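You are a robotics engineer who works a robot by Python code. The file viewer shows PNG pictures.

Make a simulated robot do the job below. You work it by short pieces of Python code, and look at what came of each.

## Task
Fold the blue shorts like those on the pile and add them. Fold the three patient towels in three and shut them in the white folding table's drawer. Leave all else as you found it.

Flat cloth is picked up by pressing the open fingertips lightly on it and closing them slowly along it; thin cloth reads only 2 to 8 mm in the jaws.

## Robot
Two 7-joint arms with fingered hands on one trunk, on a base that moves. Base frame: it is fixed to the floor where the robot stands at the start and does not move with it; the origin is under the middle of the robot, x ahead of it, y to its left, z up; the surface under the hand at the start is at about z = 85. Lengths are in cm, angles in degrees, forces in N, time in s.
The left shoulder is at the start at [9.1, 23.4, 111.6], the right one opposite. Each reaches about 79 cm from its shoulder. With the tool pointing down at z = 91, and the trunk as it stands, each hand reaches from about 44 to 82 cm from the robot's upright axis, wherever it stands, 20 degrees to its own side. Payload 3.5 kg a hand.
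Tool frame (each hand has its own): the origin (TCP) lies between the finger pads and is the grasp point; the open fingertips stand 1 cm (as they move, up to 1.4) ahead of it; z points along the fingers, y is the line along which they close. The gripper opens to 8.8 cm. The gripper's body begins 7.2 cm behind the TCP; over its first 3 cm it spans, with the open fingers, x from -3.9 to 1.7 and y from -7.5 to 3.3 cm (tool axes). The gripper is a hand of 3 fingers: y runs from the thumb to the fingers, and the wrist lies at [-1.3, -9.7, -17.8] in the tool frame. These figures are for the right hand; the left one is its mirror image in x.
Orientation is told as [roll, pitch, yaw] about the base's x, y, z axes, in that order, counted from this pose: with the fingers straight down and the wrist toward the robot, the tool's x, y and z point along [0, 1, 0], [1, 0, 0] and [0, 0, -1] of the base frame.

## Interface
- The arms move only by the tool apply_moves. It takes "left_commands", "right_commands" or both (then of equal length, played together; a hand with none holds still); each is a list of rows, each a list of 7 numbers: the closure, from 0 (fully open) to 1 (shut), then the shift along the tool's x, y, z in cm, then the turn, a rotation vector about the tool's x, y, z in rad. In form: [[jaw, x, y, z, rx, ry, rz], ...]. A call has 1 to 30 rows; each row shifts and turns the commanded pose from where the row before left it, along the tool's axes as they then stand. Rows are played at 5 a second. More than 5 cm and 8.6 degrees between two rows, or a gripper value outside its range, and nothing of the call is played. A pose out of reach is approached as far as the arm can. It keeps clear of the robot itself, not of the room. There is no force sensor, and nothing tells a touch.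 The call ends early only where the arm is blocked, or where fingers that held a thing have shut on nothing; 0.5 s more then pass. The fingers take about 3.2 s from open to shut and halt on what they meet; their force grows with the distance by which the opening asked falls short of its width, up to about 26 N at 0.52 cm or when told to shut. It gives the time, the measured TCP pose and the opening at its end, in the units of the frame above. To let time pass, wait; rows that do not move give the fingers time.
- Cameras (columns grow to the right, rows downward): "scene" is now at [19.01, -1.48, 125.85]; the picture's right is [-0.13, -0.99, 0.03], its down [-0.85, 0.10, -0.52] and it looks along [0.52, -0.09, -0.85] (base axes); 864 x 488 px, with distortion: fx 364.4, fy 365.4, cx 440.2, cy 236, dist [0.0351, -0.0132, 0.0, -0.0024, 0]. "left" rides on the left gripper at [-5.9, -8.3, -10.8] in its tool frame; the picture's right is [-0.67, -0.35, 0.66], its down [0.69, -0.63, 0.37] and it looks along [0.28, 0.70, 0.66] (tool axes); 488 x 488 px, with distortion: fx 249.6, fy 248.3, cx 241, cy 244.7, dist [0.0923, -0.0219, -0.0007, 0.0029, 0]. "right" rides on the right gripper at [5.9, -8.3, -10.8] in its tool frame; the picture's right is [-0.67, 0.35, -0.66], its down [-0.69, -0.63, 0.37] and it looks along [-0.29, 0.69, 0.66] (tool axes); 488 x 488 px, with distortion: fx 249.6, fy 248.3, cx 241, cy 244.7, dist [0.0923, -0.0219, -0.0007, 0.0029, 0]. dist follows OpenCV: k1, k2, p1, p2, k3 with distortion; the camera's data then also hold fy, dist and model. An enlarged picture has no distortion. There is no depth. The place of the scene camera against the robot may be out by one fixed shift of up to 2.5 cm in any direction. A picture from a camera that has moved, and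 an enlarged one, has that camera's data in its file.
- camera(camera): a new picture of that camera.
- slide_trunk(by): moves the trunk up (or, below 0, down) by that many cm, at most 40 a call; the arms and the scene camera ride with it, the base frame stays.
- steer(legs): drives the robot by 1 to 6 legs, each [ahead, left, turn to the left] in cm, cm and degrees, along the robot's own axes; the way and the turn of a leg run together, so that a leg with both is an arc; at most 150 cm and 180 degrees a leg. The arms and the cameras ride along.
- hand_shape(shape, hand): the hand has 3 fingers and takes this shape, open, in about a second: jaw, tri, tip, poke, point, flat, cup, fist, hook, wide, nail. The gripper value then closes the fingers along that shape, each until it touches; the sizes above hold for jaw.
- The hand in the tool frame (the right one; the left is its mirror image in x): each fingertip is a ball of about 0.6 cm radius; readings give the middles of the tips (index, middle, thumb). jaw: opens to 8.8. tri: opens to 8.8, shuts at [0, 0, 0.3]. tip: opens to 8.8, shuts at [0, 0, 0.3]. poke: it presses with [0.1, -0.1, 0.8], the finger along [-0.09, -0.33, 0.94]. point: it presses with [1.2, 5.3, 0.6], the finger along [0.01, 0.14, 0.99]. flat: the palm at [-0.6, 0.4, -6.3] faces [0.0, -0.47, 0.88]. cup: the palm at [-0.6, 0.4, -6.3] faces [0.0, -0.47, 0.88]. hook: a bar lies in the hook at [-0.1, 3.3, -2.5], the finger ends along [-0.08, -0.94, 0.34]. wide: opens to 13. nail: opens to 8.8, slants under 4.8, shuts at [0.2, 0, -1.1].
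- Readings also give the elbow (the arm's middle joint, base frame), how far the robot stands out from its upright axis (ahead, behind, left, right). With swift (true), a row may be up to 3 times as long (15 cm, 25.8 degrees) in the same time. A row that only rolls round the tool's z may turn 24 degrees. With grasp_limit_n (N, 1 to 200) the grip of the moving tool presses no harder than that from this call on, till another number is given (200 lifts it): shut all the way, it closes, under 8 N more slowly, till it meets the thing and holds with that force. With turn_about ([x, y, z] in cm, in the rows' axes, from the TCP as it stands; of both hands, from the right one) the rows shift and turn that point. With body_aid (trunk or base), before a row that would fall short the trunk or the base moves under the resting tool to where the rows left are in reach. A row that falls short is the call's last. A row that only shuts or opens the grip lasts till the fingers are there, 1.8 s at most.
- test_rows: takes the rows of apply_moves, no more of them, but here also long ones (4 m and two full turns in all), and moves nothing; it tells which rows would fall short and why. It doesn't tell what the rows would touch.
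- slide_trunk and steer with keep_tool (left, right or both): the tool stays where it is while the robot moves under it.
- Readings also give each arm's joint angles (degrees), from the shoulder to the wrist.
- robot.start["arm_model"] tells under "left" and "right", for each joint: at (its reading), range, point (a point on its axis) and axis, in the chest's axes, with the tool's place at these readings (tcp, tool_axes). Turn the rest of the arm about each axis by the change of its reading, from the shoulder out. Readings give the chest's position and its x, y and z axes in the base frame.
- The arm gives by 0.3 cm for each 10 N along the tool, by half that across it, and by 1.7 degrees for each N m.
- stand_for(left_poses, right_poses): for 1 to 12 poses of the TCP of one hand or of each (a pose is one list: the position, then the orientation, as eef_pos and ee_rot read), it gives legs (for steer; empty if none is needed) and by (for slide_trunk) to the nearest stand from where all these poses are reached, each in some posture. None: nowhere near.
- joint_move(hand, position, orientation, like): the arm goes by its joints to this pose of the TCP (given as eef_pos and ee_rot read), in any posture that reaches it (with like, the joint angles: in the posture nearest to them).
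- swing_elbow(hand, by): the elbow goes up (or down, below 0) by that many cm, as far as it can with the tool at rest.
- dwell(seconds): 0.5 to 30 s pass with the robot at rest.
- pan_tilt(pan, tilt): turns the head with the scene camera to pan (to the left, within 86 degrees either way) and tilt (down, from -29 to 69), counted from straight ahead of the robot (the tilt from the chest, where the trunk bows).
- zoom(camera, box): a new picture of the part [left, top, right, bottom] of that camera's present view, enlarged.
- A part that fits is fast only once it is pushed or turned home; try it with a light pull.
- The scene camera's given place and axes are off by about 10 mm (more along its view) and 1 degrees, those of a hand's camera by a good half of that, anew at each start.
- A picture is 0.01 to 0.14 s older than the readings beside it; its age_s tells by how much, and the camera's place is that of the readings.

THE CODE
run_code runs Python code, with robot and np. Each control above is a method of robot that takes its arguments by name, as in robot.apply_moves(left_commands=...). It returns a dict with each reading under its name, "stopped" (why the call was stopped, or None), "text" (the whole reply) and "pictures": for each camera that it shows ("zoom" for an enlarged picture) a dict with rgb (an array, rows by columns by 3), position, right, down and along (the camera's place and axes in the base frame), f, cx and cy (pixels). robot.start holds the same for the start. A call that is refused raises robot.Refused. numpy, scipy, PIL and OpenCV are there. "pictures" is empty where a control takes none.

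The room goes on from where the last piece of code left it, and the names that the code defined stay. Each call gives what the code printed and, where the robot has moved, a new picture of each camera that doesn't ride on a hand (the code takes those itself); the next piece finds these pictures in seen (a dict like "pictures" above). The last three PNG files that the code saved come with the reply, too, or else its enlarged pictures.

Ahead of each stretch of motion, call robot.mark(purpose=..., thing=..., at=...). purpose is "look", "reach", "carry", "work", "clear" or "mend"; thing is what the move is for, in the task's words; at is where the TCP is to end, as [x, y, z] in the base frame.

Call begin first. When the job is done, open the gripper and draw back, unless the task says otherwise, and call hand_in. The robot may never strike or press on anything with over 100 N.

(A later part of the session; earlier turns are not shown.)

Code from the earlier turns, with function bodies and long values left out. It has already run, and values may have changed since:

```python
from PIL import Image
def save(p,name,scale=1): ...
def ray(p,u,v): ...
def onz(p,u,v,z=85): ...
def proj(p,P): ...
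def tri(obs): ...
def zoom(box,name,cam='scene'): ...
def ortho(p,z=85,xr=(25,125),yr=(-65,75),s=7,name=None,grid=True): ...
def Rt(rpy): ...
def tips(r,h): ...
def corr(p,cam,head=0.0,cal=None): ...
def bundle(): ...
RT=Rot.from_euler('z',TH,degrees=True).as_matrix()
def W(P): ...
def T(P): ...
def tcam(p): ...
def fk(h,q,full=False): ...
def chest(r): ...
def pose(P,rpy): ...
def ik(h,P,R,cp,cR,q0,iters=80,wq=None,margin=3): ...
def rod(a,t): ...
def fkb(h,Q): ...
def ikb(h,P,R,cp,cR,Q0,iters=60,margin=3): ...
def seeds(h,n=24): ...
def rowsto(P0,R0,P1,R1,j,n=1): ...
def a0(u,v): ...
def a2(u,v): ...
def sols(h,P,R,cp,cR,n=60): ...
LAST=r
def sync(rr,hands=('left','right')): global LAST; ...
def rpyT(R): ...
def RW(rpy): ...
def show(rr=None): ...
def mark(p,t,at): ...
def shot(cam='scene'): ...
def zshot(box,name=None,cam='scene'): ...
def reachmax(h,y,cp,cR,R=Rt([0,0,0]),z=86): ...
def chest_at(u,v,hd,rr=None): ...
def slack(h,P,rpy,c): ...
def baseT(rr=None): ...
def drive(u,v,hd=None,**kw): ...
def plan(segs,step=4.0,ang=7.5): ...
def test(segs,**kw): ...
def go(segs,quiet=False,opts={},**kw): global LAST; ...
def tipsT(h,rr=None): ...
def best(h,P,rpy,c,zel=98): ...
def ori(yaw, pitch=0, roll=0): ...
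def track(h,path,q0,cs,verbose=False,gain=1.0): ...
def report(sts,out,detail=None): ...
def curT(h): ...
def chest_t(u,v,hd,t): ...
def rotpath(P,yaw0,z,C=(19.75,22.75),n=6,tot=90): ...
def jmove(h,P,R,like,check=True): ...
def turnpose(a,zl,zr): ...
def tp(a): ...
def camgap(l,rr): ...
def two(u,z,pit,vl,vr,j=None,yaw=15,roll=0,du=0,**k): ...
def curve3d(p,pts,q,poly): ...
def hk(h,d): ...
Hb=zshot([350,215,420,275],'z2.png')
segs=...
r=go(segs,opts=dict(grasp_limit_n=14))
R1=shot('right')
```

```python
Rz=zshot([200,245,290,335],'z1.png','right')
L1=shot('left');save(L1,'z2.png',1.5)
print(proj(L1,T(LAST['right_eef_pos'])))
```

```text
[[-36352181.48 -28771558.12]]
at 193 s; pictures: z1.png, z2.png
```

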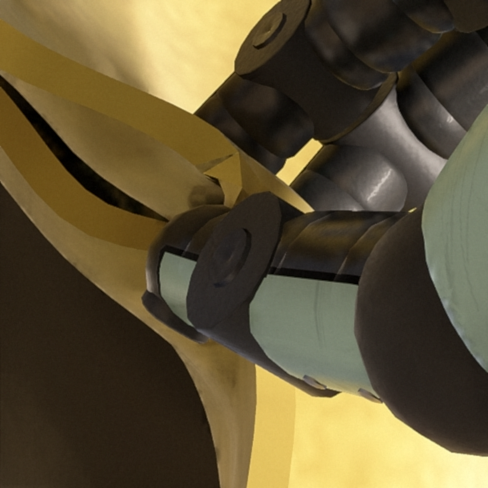

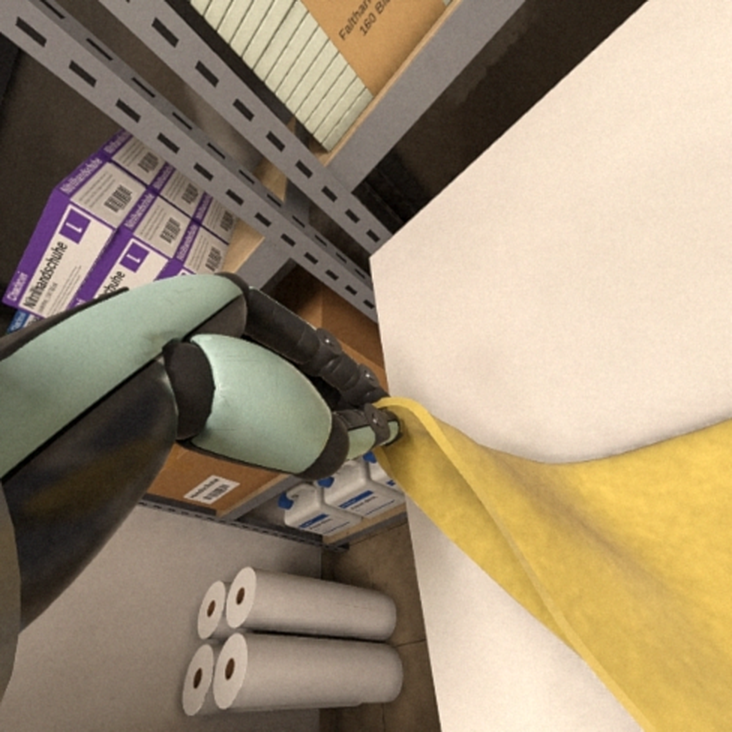

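```python
mark('mend','free the lower layer of the yellow towel',[21.8,28.9,87.7])
Rr=ori(-12,-32);P1=np.array([21.0,29.0,87.0]);P2=P1+Rr@[0,1.1,-0.2]
segs=[dict(r=(P1,Rr,1),n=3),dict(r=(P2,Rr,.74),n=6)]
if test(segs): r=go(segs)
print(tipsT('right'))
Rz=zshot([150,220,310,380],'z1.png','right')
```

```text
9 rows: every row is in reach
t 194.8 stopped None
left T [38.03 39.98 96.02] [-0.2  -8.2  15.11] open 0.0 q [ 88  36 -86  52  72 -60  83] err [ 0.02  0.17 -0.04] elb [  0.41  50.64 118.6 ]
right T [21.79 28.7  87.69] [  0.2  -31.6  -11.99] open 2.33 q [  62   -1  -69   65   15 -103  126] err [-0.02 -0.13 -0.06] elb [ -5.66   4.27 102.2 ]
base T [-34.73  20.13] -0.2 chest [14.71, 32.15, 118.85] 5.8 trunk [-26.5, 19.0] out [76.0, 26.0, 38.0, 31.0] head [7.9, 42.1]
[[23.51 28.79 88.35]
 [23.18 27.48 88.31]
 [20.32 28.99 86.57]]
at 195 s; pictures: scene, z1.png
```

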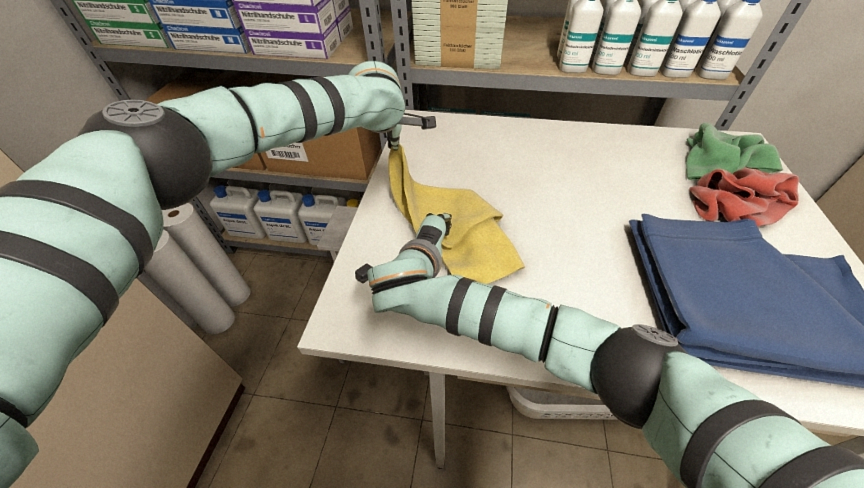

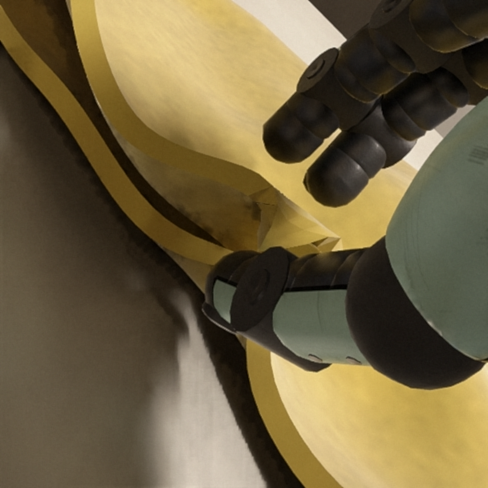

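```python
Rz=zshot([205,260,275,330],'z1.png','right')
im=Image.open('z1.png').resize((976,976),Image.LANCZOS);im.save('z1.png')
```

```text
at 195 s; pictures: z1.png
```

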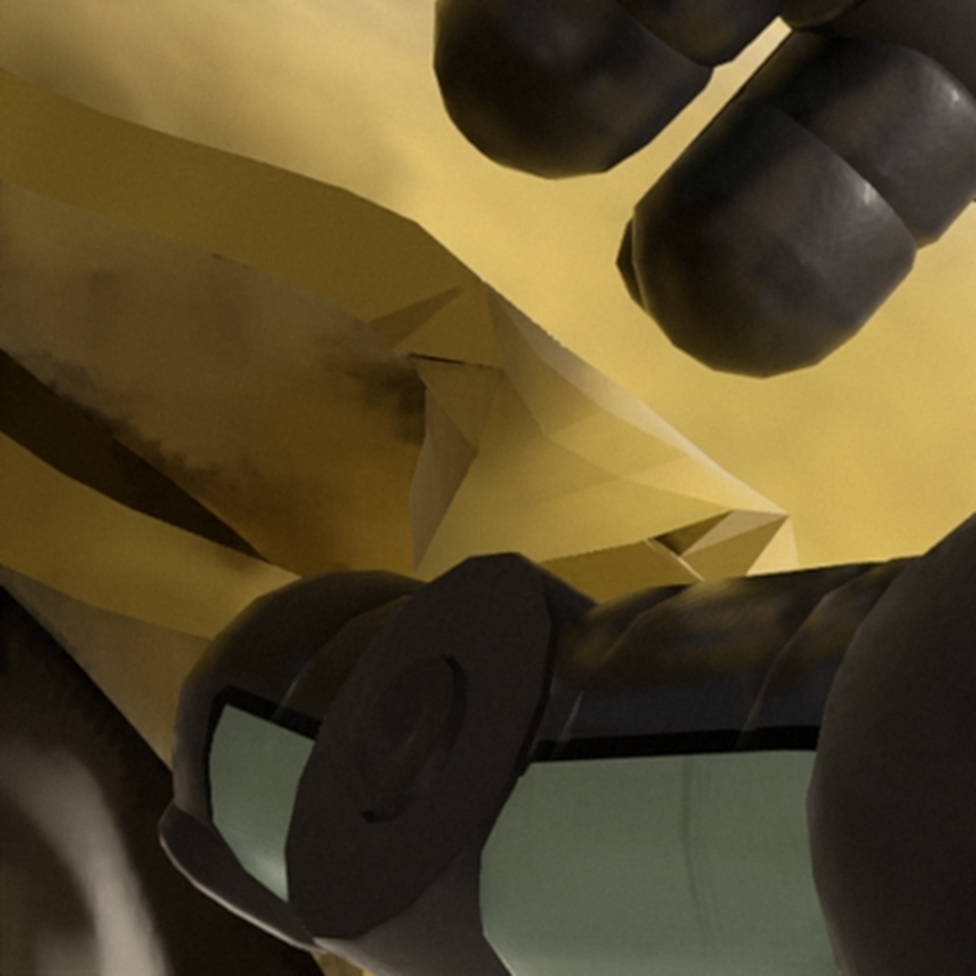

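```python
P3=P2+Rr@[0,0,-1.1]+[-0.2,0,0]
r=go([dict(r=(P3,Rr,.72),n=3)])
print(tipsT('right'))
Rz2=zshot([150,220,310,380],'z1.png','right')
```

```text
t 195.7 stopped None
left T [38.02 39.98 96.02] [-0.2  -8.2  15.11] open 0.0 q [ 88  36 -86  52  72 -60  83] err [ 0.01  0.17 -0.04] elb [  0.44  50.54 118.6 ]
right T [21.   28.85 88.56] [  0.3  -31.6  -12.09] open 2.54 q [  62    0  -69   68   17 -106  126] err [-0.04 -0.09 -0.13] elb [ -5.67   3.95 102.3 ]
base T [-34.73  20.13] -0.2 chest [14.68, 32.16, 118.94] 5.7 trunk [-26.5, 19.0] out [76.0, 26.0, 38.0, 31.0] head [7.9, 42.1]
[[22.81 28.96 89.24]
 [22.41 27.65 89.27]
 [19.49 29.1  87.37]]
at 196 s; pictures: scene, z1.png
```

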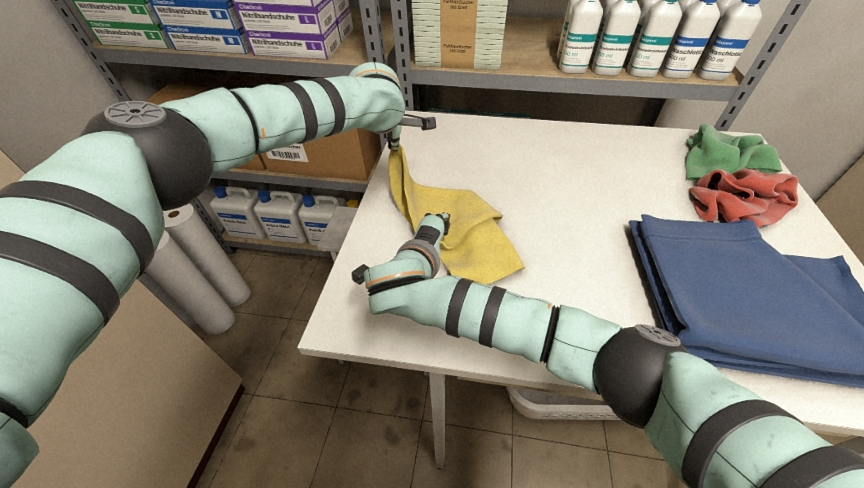

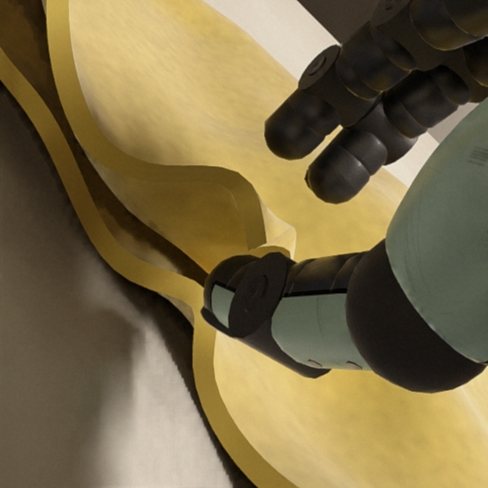

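```python
Rl=RT.T@Rt(LAST['right_ee_rot']);Pt=T(LAST['right_eef_pos'])
for nm,uv in[('ridge',(238,175)),('tip',(258,250)),('right',(292,232)),('lower edge',(195,305))]:
    o,d=ray(Rz2,*uv)
    for xo in(1.0,0,-0.7):
        t=(xo-(o-Pt)@Rl[:,0])/(d@Rl[:,0]);X=o+t*d;print(nm,xo,X,'tool',(X-Pt)@Rl)
```

```text
ridge 1.0 [21.64 29.74 88.32] tool [1.   0.25 0.45]
ridge 0 [24.05 28.21 87.37] tool [0.   2.03 2.65]
ridge -0.7 [25.73 27.15 86.7 ] tool [-0.7   3.28  4.2 ]
tip 1.0 [18.68 30.37 88.74] tool [ 1.   -2.11 -1.51]
tip 0 [20.48 28.97 87.88] tool [-0.   -0.81  0.3 ]
tip -0.7 [21.74 27.99 87.27] tool [-0.7   0.1   1.57]
right 1.0 [18.43 30.41 89.42] tool [ 1.   -1.96 -2.21]
right 0 [20.19 29.03 88.69] tool [-0.   -0.64 -0.54]
right -0.7 [21.41 28.05 88.18] tool [-0.7   0.29  0.62]
lower edge 1.0 [18.57 30.39 87.42] tool [ 1.   -2.89 -0.44]
lower edge 0 [20.35 29.   86.29] tool [ 0.   -1.75  1.59]
lower edge -0.7 [21.6  28.03 85.5 ] tool [-0.7  -0.95  3.  ]
at 196 s; pictures: none, as the robot has not moved
```

```python
segs=[dict(r=([21.1,29.1,87.75],ori(-12,-20),.74),n=2),dict(r=([21.1,29.1,87.65],ori(-12,-20),1),n=7),dict(r=(None,None,1),n=2),dict(r=([21.6,28.0,92],ori(-8,-18),1),n=3)]
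r=go(segs,opts=dict(grasp_limit_n=14));print(r['right_fingertips'])
R1=shot('right');save(R1,'z1.png',2)
```

```text
t 199.5 stopped None
left T [38.01 39.96 96.03] [-0.2  -8.2  15.11] open 0.0 q [ 88  36 -86  52  72 -60  83] err [ 0.    0.16 -0.03] elb [  0.41  50.64 118.6 ]
right T [21.57 27.87 92.01] [  0.3  -17.8   -8.29] open 0.62 q [  65    4  -59   76   33 -106  113] err [-0.03 -0.13  0.01] elb [ -3.77   1.81 104.1 ]
base T [-34.73  20.13] -0.2 chest [14.69, 32.13, 118.87] 5.8 trunk [-26.5, 19.0] out [76.0, 26.0, 38.0, 31.0] head [7.9, 42.1]
[[0.4, 0.86, 0.33], [-0.92, 0.63, 0.17], [0.11, -0.49, 0.12]]
at 200 s; pictures: scene, z1.png
```

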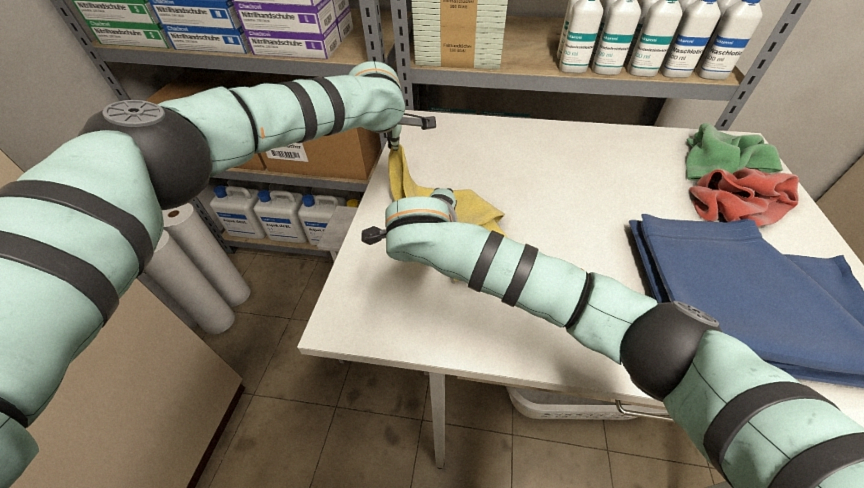

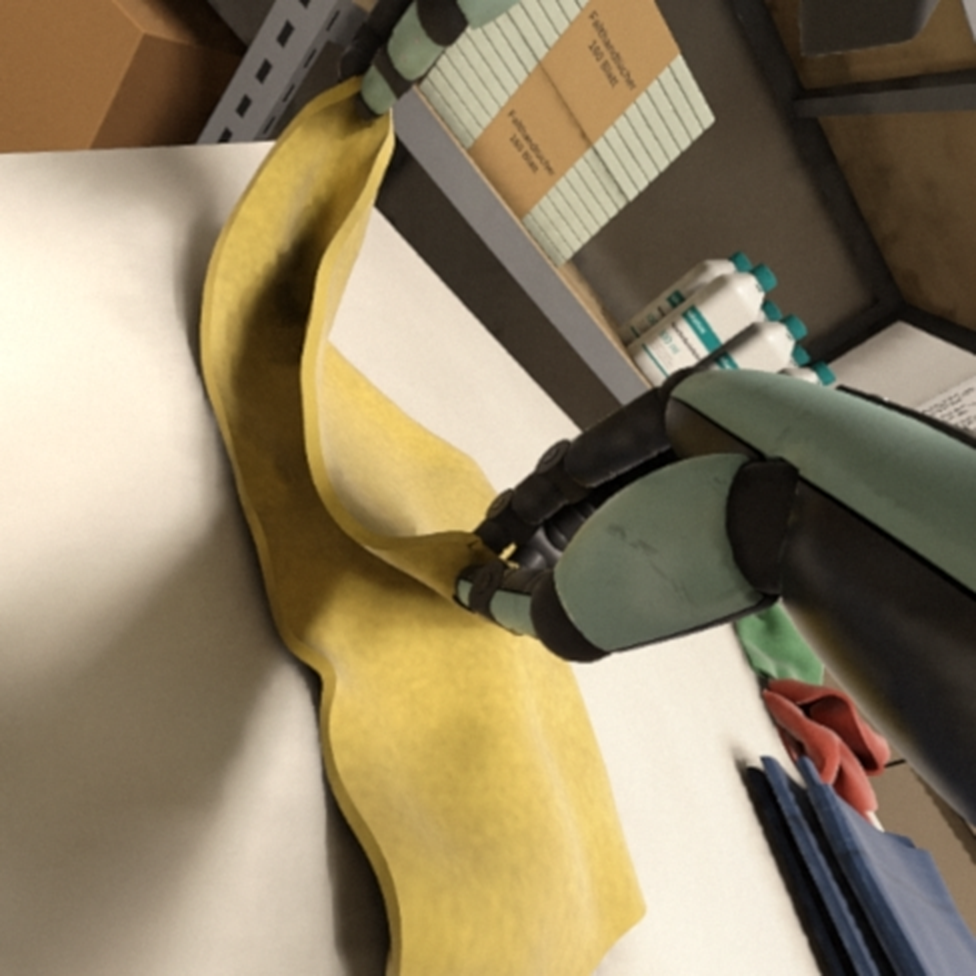

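```python
sync(LAST)
mark('work','spread the yellow towel',[35,8,132])
segs=[dict(l=([37,37,106],ori(0,-14),1),r=([27,18.5,104],ori(8,-20),1),step=3),two(35,132,-28,30.2,8.0,1,yaw=30,step=3.5)]
if test(segs): r=go(segs)
r=robot.pan_tilt(pan=0,tilt=28);sync(r)
S5=shot()
```

```text
15 rows: every row is in reach
t 203.2 stopped None
left T [ 34.88  30.1  132.05] [  0.1  -28.   -29.99] open 0.0 q [109  48 -65  57 106 -57  23] err [-0.12 -0.1   0.05] elb [ -2.32  52.74 131.6 ]
right T [ 35.05   7.98 131.97] [  0.2  -28.    30.11] open 0.59 q [ 97  39 -30  56  88 -76  22] err [ 0.05 -0.02 -0.03] elb [ -0.16 -11.1  126.  ]
base T [-34.73  20.13] -0.2 chest [14.73, 32.02, 118.69] 5.9 trunk [-26.5, 19.0] out [73.0, 26.0, 40.0, 39.0] head [7.9, 42.1]
at 205 s; pictures: scene
```

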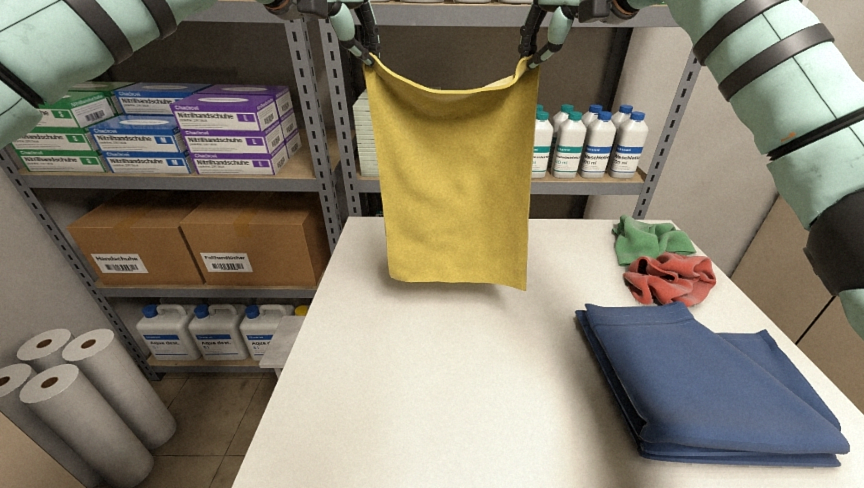

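```python
Ha=zshot([340,40,570,310],'z1.png');Hb=zshot([350,35,560,120],'z2.png')
def onu(p,a,b,u):
    o,d=ray(p,a,b);return o+d*(u-o[0])/d[0]
for nm,uv in[('TL',(367,64)),('TR',(537,66)),('BL',(390,278)),('BR',(527,291)),('B mid',(450,283)),('sag',(450,92))]: print(nm,onu(S5,*uv,35.5),onu(S5,*uv,37.5))
```

```text
TL [ 35.5   30.62 131.03] [ 37.5   31.   130.71]
TR [ 35.5    7.05 131.  ] [ 37.5    6.58 130.67]
BL [35.5  30.23 92.29] [37.5  30.6  90.57]
BR [35.5   2.54 89.19] [37.5   1.9  87.36]
B mid [35.5  18.27 91.12] [37.5  18.2  89.36]
sag [ 35.5   19.05 127.52] [ 37.5   19.01 127.07]
at 207 s; pictures: z1.png, z2.png
```

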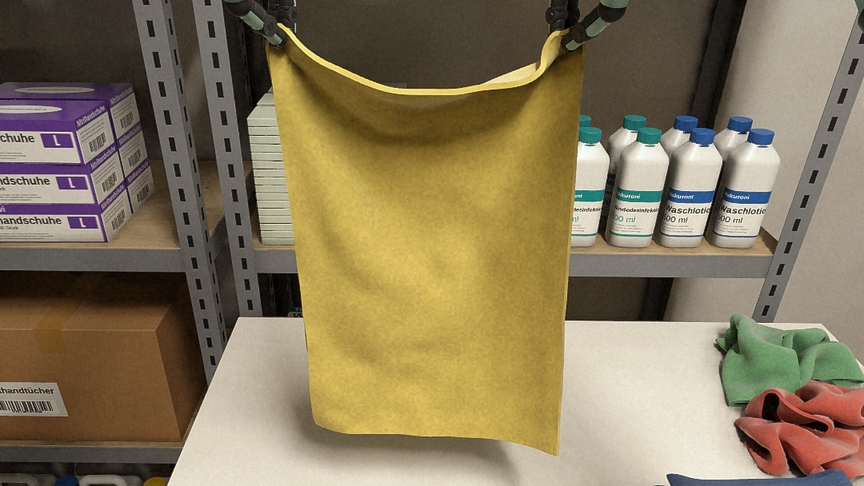

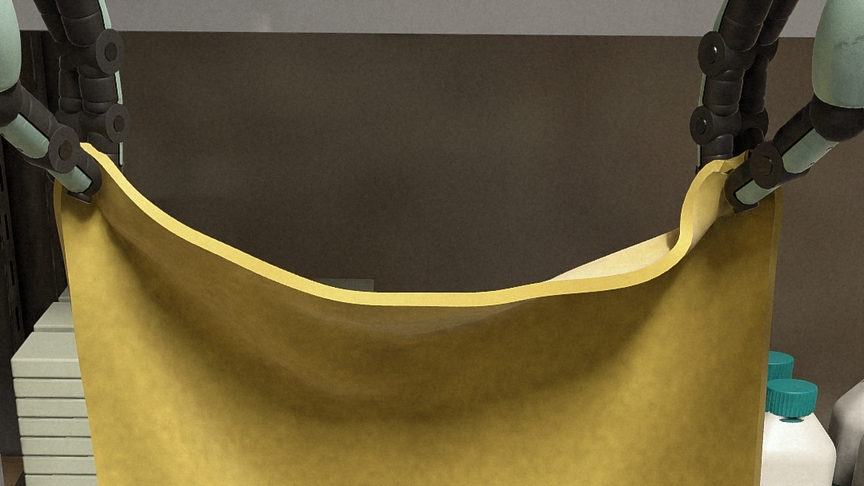

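```python
sync(LAST)
VL,VR=31.2,6.8
segs=[two(42,129.5,-40,VL,VR,yaw=25,step=3),two(41,126,-40,VL,VR,yaw=25,step=2),two(32,121,-35,VL,VR,yaw=25,step=2.5),two(22,114,-28,VL,VR,yaw=25,step=2.5),two(14,103,-20,VL,VR,yaw=25,step=2.5)]
mark('work','lay the yellow towel flat',[14,VR,103])
if test(segs): r=go(segs)
r=robot.pan_tilt(pan=0,tilt=42);sync(r)
S5=shot();ortho(S5,z=85.45,xr=(-5,60),yr=(-15,55),s=12,name='o0.png')
```

```text
21 rows: every row is in reach
t 211.8 stopped None
left T [ 14.06  31.21 102.98] [ -0.2  -20.1  -25.19] open 0.0 q [ 75  69 -71 130  49 -64  91] err [ 0.06  0.01 -0.02] elb [ -8.52  65.9  120.2 ]
right T [ 14.05   6.79 102.97] [  0.1  -20.1   25.21] open 0.56 q [ 46  58 -36 129  58 -78  69] err [ 0.05 -0.01 -0.03] elb [-11.62 -25.66 108.5 ]
base T [-34.73  20.13] -0.2 chest [14.56, 32.08, 118.92] 5.7 trunk [-26.5, 19.0] out [53.0, 26.0, 52.0, 53.0] head [0.0, 27.9]
at 213 s; pictures: scene, o0.png
```

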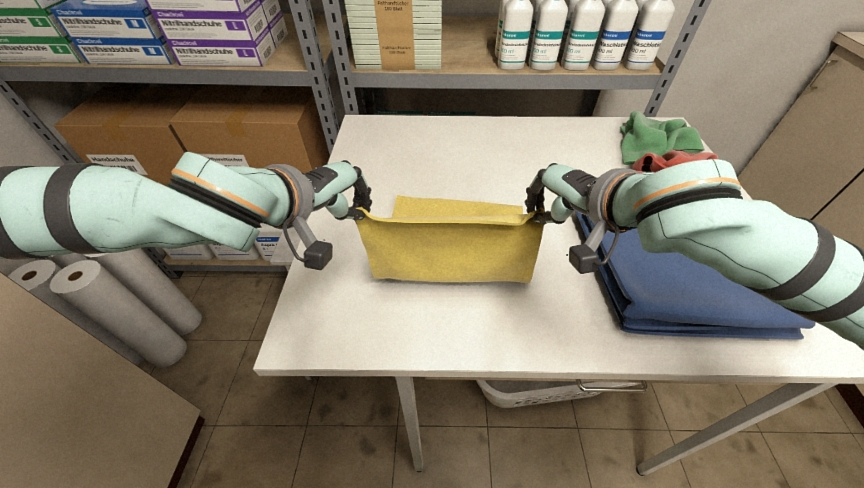

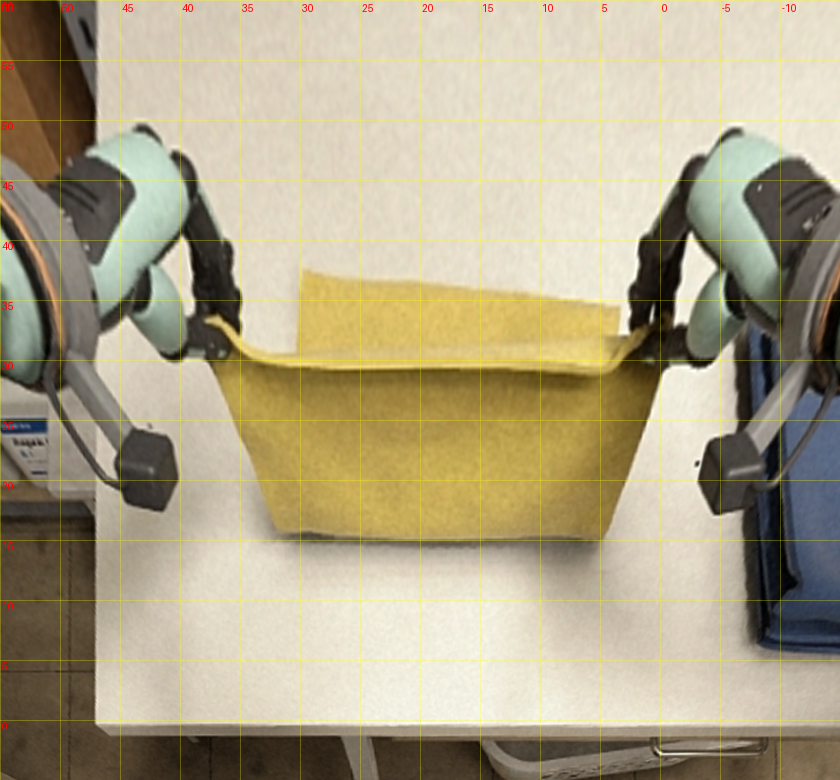

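```python
def fr(M,ang):
    e=np.array([np.cos(np.radians(ang)),np.sin(np.radians(ang)),0]);n=np.array([-e[1],e[0],0]);M=np.array([M[0],M[1],0.])
    def tw(s,z,pit,j=None,wl=12.1,wr=11.6,dsl=0,dsr=0,yaw=12,roll=12,**k):
        return dict(l=(M+e*(s+dsl)+n*wl+[0,0,z],ori(ang-yaw,pit,-roll),j),r=(M+e*(s+dsr)-n*wr+[0,0,z],ori(ang+yaw,pit,roll),j),**k)
    return tw
tw=fr((35.95,16.6),-6)
mark('work','fold the yellow towel in three',[18.3,7,87.6])
for pit in(50,45,40):
    segs=[tw(-24.5,98.5,-8,dsr=.5,yaw=18,roll=4,step=2),tw(-22,95.5,12,dsr=-.3,step=2),tw(-18,91,32,dsr=-.8,step=2),tw(-16.3,87.9,pit,dsr=-.8,step=1.5)]
    if test(segs+[tw(-13,88.5,pit,.7,dsr=-.8)]): break
r=go(segs)
S5=shot();ortho(S5,z=85.8,xr=(-5,60),yr=(-15,55),s=12,name='o0.png')
R1=shot('right');save(R1,'z1.png',1.5)
```

```text
14 rows: left hand would fall short: row 13, 14 (row 13: the arm is stretched; short by 0.6 cm and 3.0 degrees; the last pose is in reach with the trunk moved by -20.0 cm; with body_aid the robot looks for a place from which the rows are in reach)
14 rows: left hand would fall short: row 14 (row 14: the arm is stretched; short by 3.1 cm and 0.0 degrees; the last pose is in reach with the trunk moved by -15.0 cm; with body_aid the robot looks for a place from which the rows are in reach)
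14 rows: left hand would fall short: row 14 (row 14: the arm is stretched; short by 1.2 cm and 0.0 degrees; the last pose is in reach with the trunk moved by -15.0 cm; with body_aid the robot looks for a place from which the rows are in reach)
t 216.8 stopped None
left T [21.1  30.35 87.81] [-11.6   40.   -17.69] open 0.0 q [ 83  26 -82  43 128 -90  46] err [ 0.09  0.01 -0.09] elb [  0.67  46.33 114.6 ]
right T [17.79  6.83 87.87] [12.   40.1   6.01] open 0.31 q [  64   33  -50   66  107 -107   73] err [ 0.06 -0.02 -0.03] elb [ -2.83 -12.95 108.2 ]
base T [-34.73  20.13] -0.2 chest [14.68, 32.0, 118.96] 5.7 trunk [-26.5, 19.0] out [67.0, 26.0, 33.0, 41.0] head [0.0, 41.9]
at 217 s; pictures: scene, o0.png, z1.png
```

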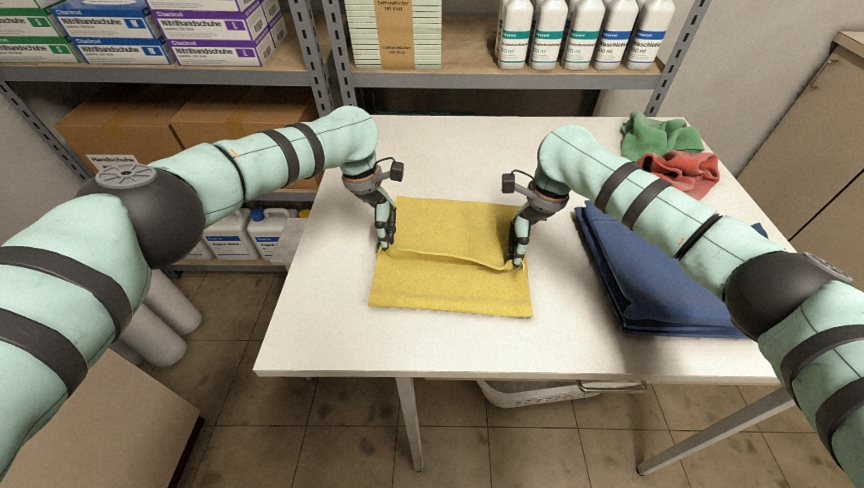

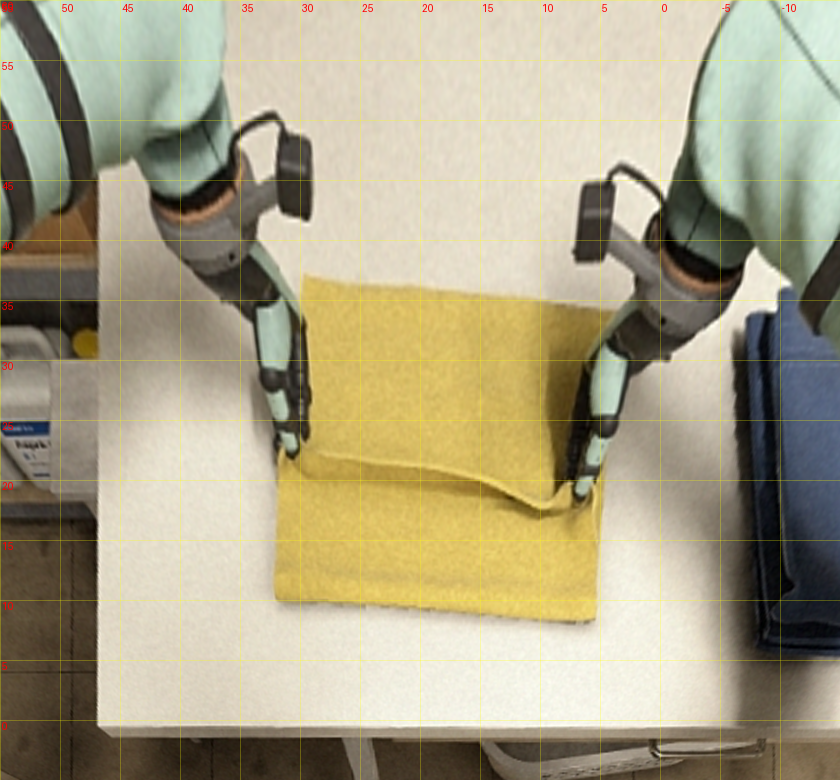

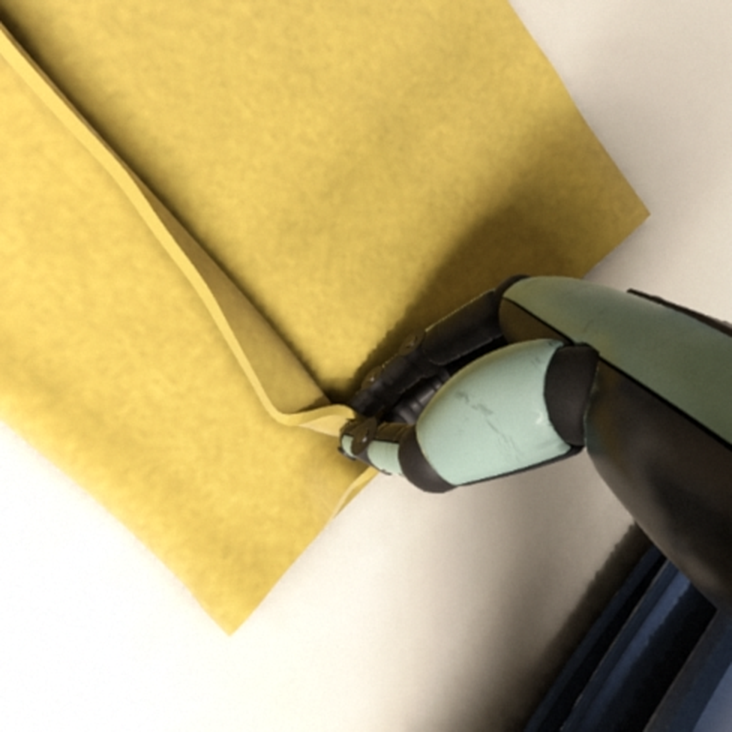

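```python
mark('clear','yellow towel',[26,6,90])
segs=[tw(-16.0,87.9,38,.72,dsr=-.8,n=5),tw(-13.8,87.5,15,.62,dsr=-.8,roll=5,step=1),tw(-10,87.3,0,.6,dsr=-.8,roll=0,yaw=6,wr=11.0,step=1.5),tw(-4,90.5,-3,.58,roll=0,yaw=3,wl=11.4,wr=11.4,step=2.5)]
if test(segs): r=go(segs,opts=dict(grasp_limit_n=14))
S5=shot();ortho(S5,z=85.6,xr=(-5,60),yr=(-15,55),s=12,name='o0.png')
Ha=zshot([350,180,560,330],'z1.png')
```

```text
16 rows: every row is in reach
t 221.0 stopped None
left T [33.23 28.39 90.46] [ 0.3  -2.7  -8.89] open 3.66 q [ 85  30 -87  57  75 -51  66] err [ 0.07  0.04 -0.04] elb [  0.69  48.01 116.1 ]
right T [30.82  5.67 90.53] [ 0.1  -2.8  -3.19] open 3.6 q [ 64  32 -50  71  55 -79  74] err [ 0.04 -0.01  0.03] elb [ -2.92 -12.67 107.6 ]
base T [-34.73  20.13] -0.2 chest [14.7, 32.0, 118.87] 5.8 trunk [-26.5, 19.0] out [74.0, 26.0, 35.0, 40.0] head [0.0, 41.9]
at 221 s; pictures: scene, o0.png, z1.png
```

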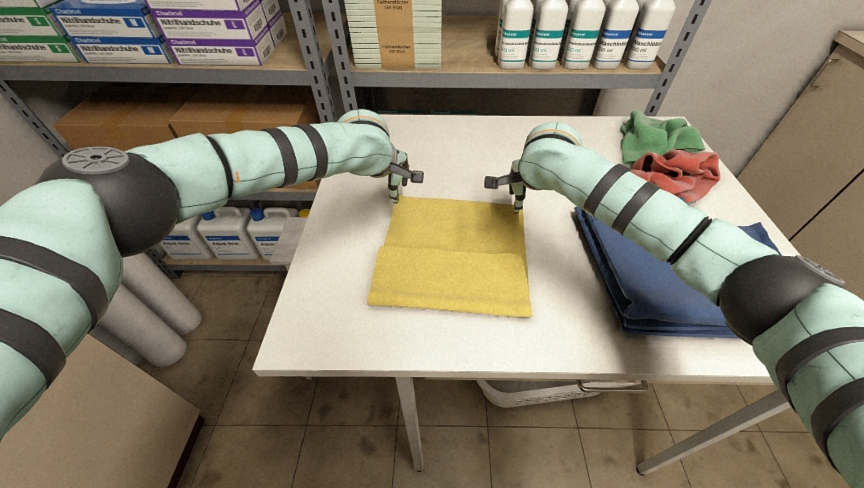

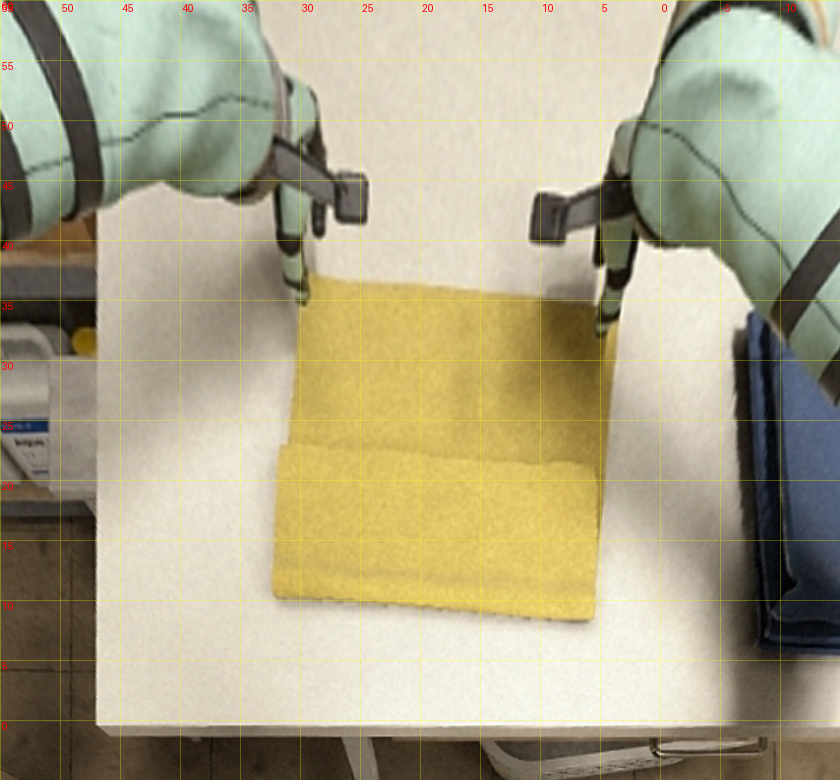

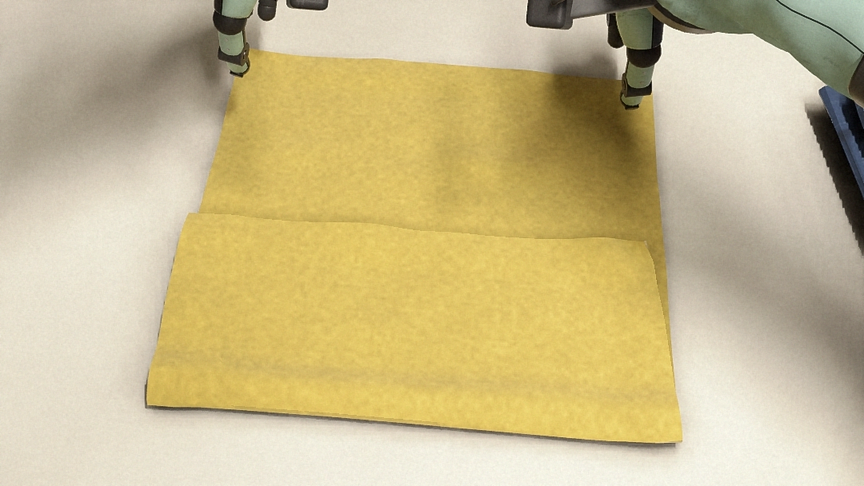

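```python
mark('reach','far corners of the yellow towel',[33.3,5.6,86])
k=dict(roll=0,yaw=0,wl=11.2,wr=11.2)
segs=[tw(-1.7,88,2,.58,**k),tw(-1.5,85.92,4,.58,n=3,**k),tw(-1.5,85.9,3,1,n=10,**k),tw(-1.5,85.95,3,1,n=2,**k)]
up=[tw(-2.2,88.5,0,1,n=2,**k),tw(-4.5,92,-6,1,n=2,**k)]
if test(segs+up):
    r=go(segs,opts=dict(grasp_limit_n=14))
    mark('work','fold the yellow towel in three',[9,8,88])
    r=go(up)
    L1=zshot([170,180,370,380],'z1.png','left');R1=zshot([120,180,320,380],'z2.png','right')
```

```text
20 rows: left hand would fall short: row 3, 4 (row 3: the arm is stretched; short by 0.7 cm and 1.0 degrees; another posture of the arm reaches the last pose; with body_aid the robot looks for a place from which the rows are in reach)
at 221 s; pictures: scene
```

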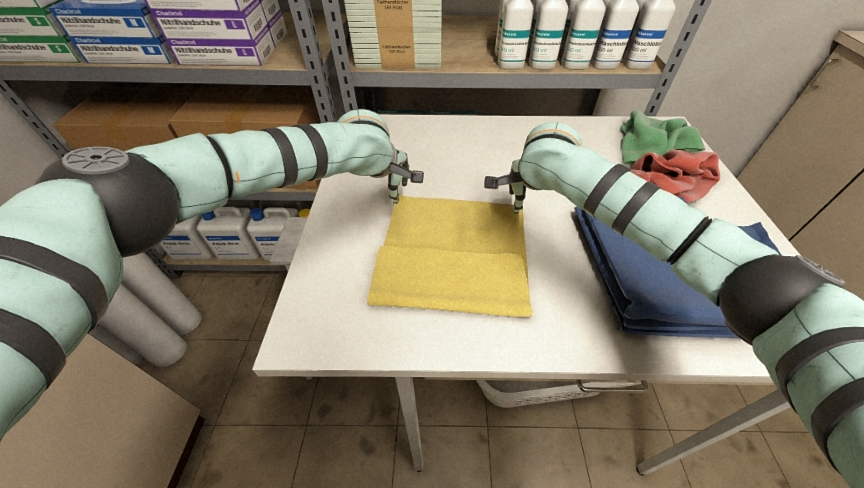

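```python
r=robot.slide_trunk(by=-3,keep_tool='both');sync(r)
if test(segs+up):
    r=go(segs,opts=dict(grasp_limit_n=14))
    mark('work','fold the yellow towel in three',[9,8,88])
    r=go(up)
    L1=zshot([170,180,370,380],'z1.png','left');R1=zshot([120,180,320,380],'z2.png','right')
```

```text
20 rows: every row is in reach
t 225.9 stopped None
left T [35.8  27.9  85.97] [-0.3   2.8  -6.19] open 0.78 q [ 87  20 -83  35  88 -54  50] err [0.17 0.   0.02] elb [  1.77  42.38 111.29]
right T [33.4   5.63 86.03] [-0.2   2.8  -5.79] open 0.84 q [ 69  27 -48  56  59 -78  68] err [0.11 0.01 0.08] elb [ -0.64  -9.15 105.4 ]
base T [-34.73  20.13] -0.2 chest [15.5, 31.76, 115.84] 7.5 trunk [-23.5, 22.0] out [75.0, 26.0, 31.0, 37.0] head [0.0, 41.9]
t 227.3 stopped None
left T [32.72 28.24 91.88] [-0.2  -6.1  -6.09] open 0.31 q [ 92  37 -89  71  70 -56  81] err [ 0.08  0.03 -0.12] elb [  1.48  50.55 116.5 ]
right T [30.38  5.94 91.88] [-0.3  -6.   -5.89] open 0.53 q [ 65  35 -46  82  55 -90  83] err [ 0.07  0.01 -0.12] elb [ -2.16 -13.8  105.  ]
base T [-34.73  20.13] -0.2 chest [15.65, 31.72, 115.87] 7.6 trunk [-23.5, 22.0] out [72.0, 26.0, 38.0, 42.0] head [0.0, 41.9]
at 227 s; pictures: scene, z1.png, z2.png
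```

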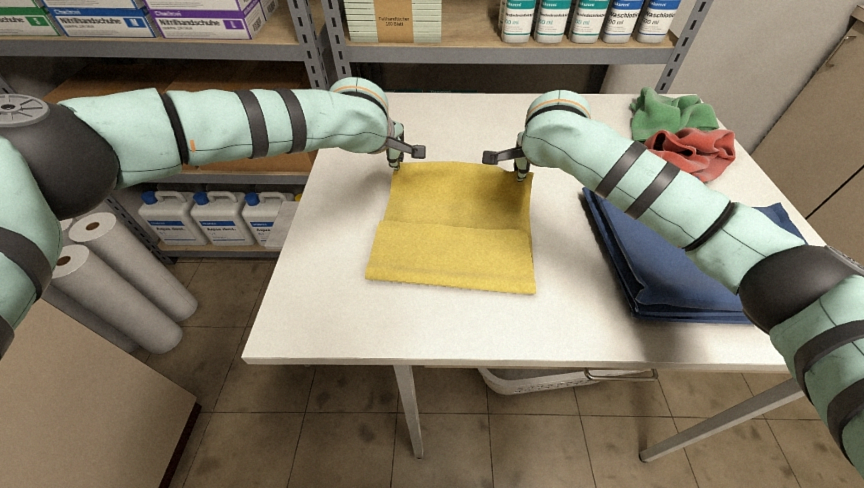

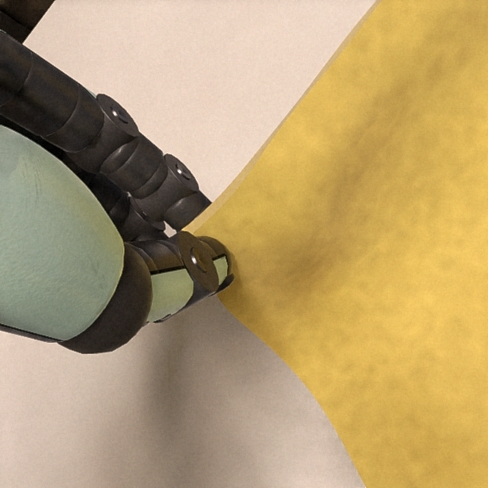

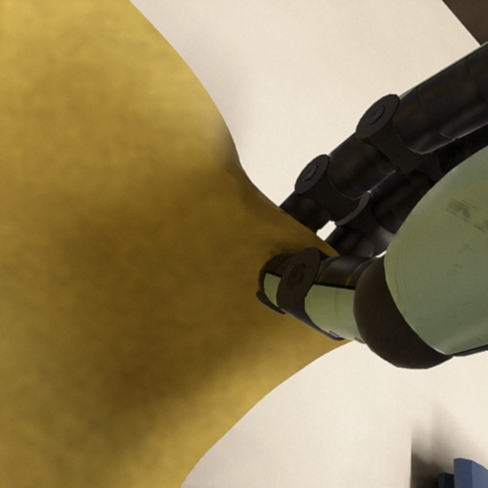

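```python
S5=shot();Ha=zshot([350,150,560,310],'z1.png')
ortho(Ha,z=85.8,xr=(0,45),yr=(-3,40),s=18,name='o0.png')
```

```text
at 227 s; pictures: z1.png, o0.png
```

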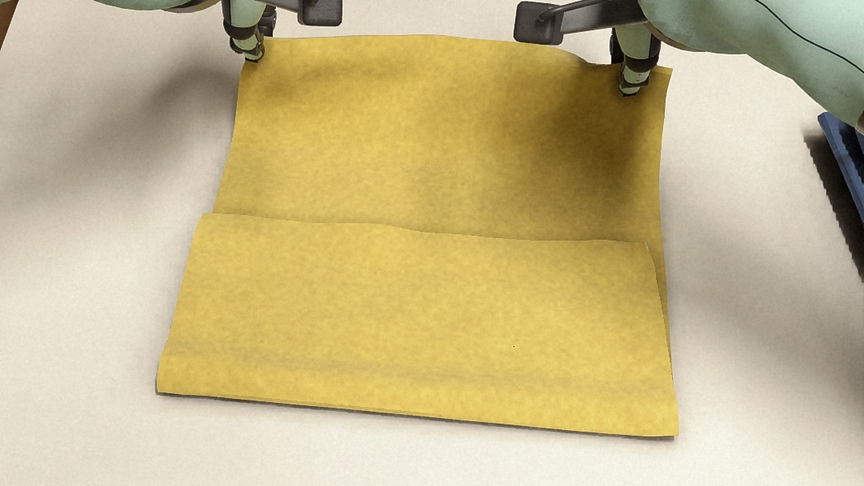

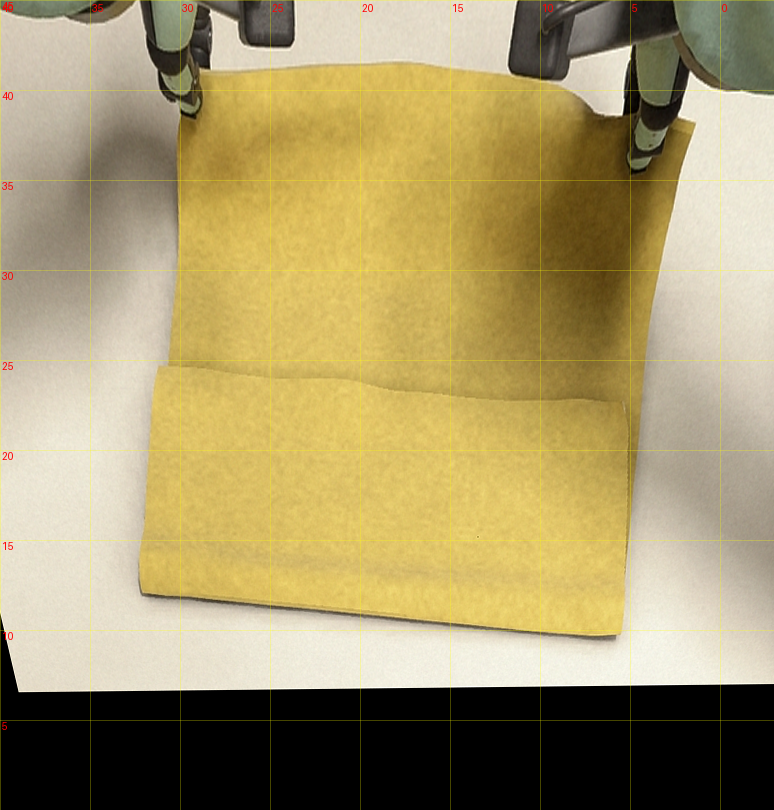

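```python
tw=fr((10.95,18.9),-5);k=dict(roll=0,yaw=4,wl=11.5,wr=11.0)
for pit in(-50,-42,-35):
    segs=[tw(19,94.5,-12,1,step=2,**k),tw(13.5,95.8,-22,1,step=2,**k),tw(7.5,93.2,-33,1,step=2,**k),tw(2.8,88.9,pit,1,step=1.5,**k)]
    if test(segs+[tw(-1,89.3,pit,.7,**k)]): break
r=go(segs)
S5=shot();Ha=zshot([330,170,580,330],'z1.png')
ortho(Ha,z=86.3,xr=(0,35),yr=(-3,40),s=18,name='o0.png')
```

```text
15 rows: every row is in reach
t 231.3 stopped None
left T [14.8  30.23 88.79] [ -0.2  -49.9   -9.09] open 0.06 q [ 60  50 -92 120  -8 -98 140] err [ 0.06  0.12 -0.11] elb [ -6.4   61.01 104.4 ]
right T [12.81  7.71 88.81] [ -0.4  -50.3   -0.49] open 0.47 q [ 34  43 -66 123 -18 -95 118] err [ 0.03  0.01 -0.09] elb [-14.72 -20.96  95.2 ]
base T [-34.73  20.13] -0.2 chest [15.44, 31.81, 115.88] 7.5 trunk [-23.5, 22.0] out [52.0, 26.0, 48.0, 48.0] head [0.0, 41.9]
at 231 s; pictures: scene, z1.png, o0.png
```

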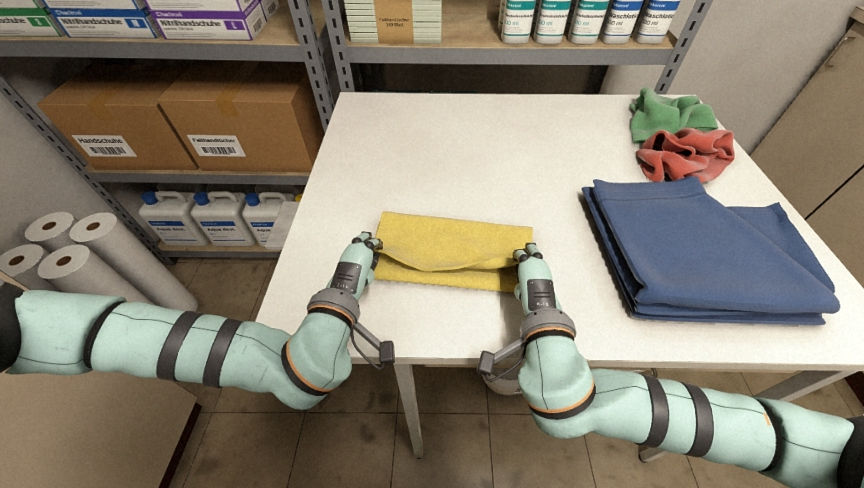

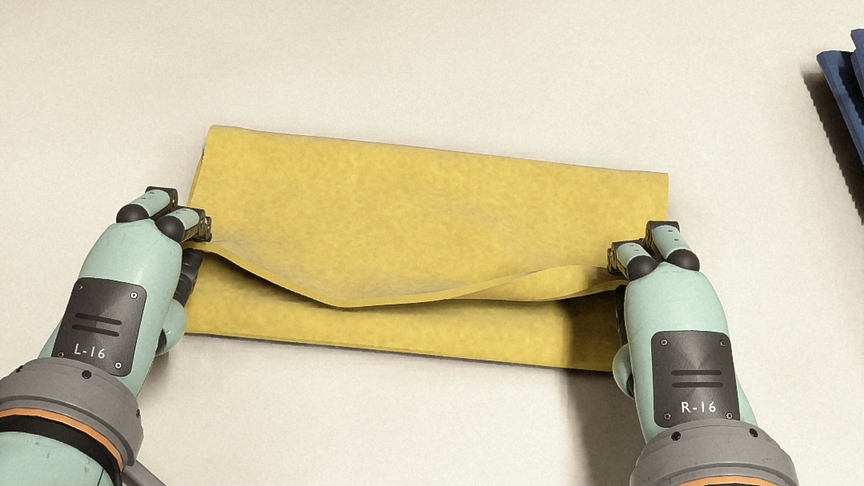

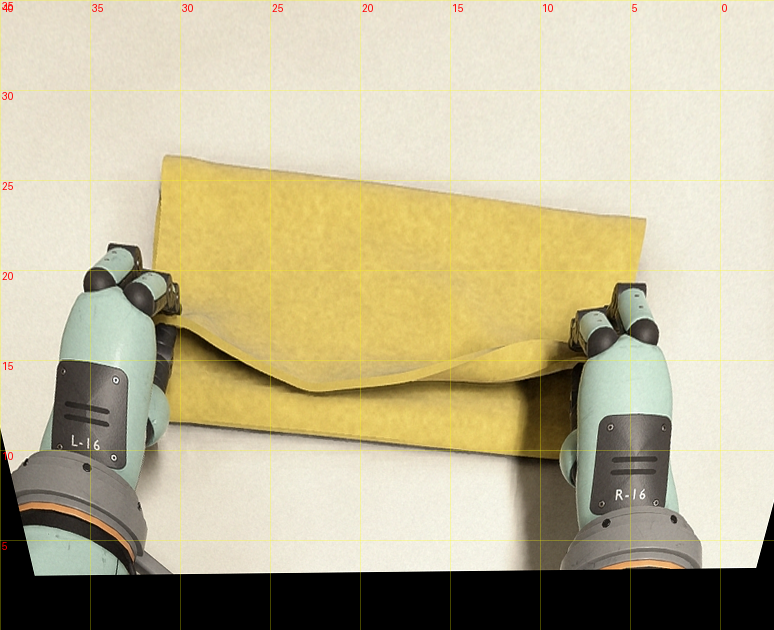

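```python
k=dict(roll=0,yaw=4,wl=11.7,wr=11.0,dsl=-1.5)
segs=[tw(2.6,88.3,-50,1,n=2,**k),tw(2.6,88.7,-48,.72,n=5,**k),tw(0.3,88.4,-40,.68,step=1,**k),tw(-1.8,88.5,-36,.65,step=1,**k),tw(1,95,-25,.55,step=3,**k)]
mark('clear','yellow towel',[11,8,95])
if test(segs): r=go(segs)
S5=shot();Ha=zshot([330,170,580,330],'z1.png')
ortho(Ha,z=86.3,xr=(0,35),yr=(-3,40),s=18,name='o0.png')
```

```text
16 rows: every row is in reach
t 235.0 stopped None
left T [11.61 30.75 94.83] [ -0.5  -25.1   -8.89] open 3.84 q [ 71  59 -79 137  38 -98 125] err [ 0.14  0.15 -0.17] elb [ -5.21  62.94 111.9 ]
right T [11.08  7.93 94.87] [ -0.3  -25.2   -0.69] open 3.84 q [  37   36  -42  136   34 -118  100] err [ 0.1   0.07 -0.13] elb [-12.36 -18.05  94.7 ]
base T [-34.73  20.13] -0.2 chest [15.49, 31.81, 115.79] 7.6 trunk [-23.5, 22.0] out [51.0, 26.0, 50.0, 45.0] head [0.0, 41.9]
at 235 s; pictures: scene, z1.png, o0.png
```

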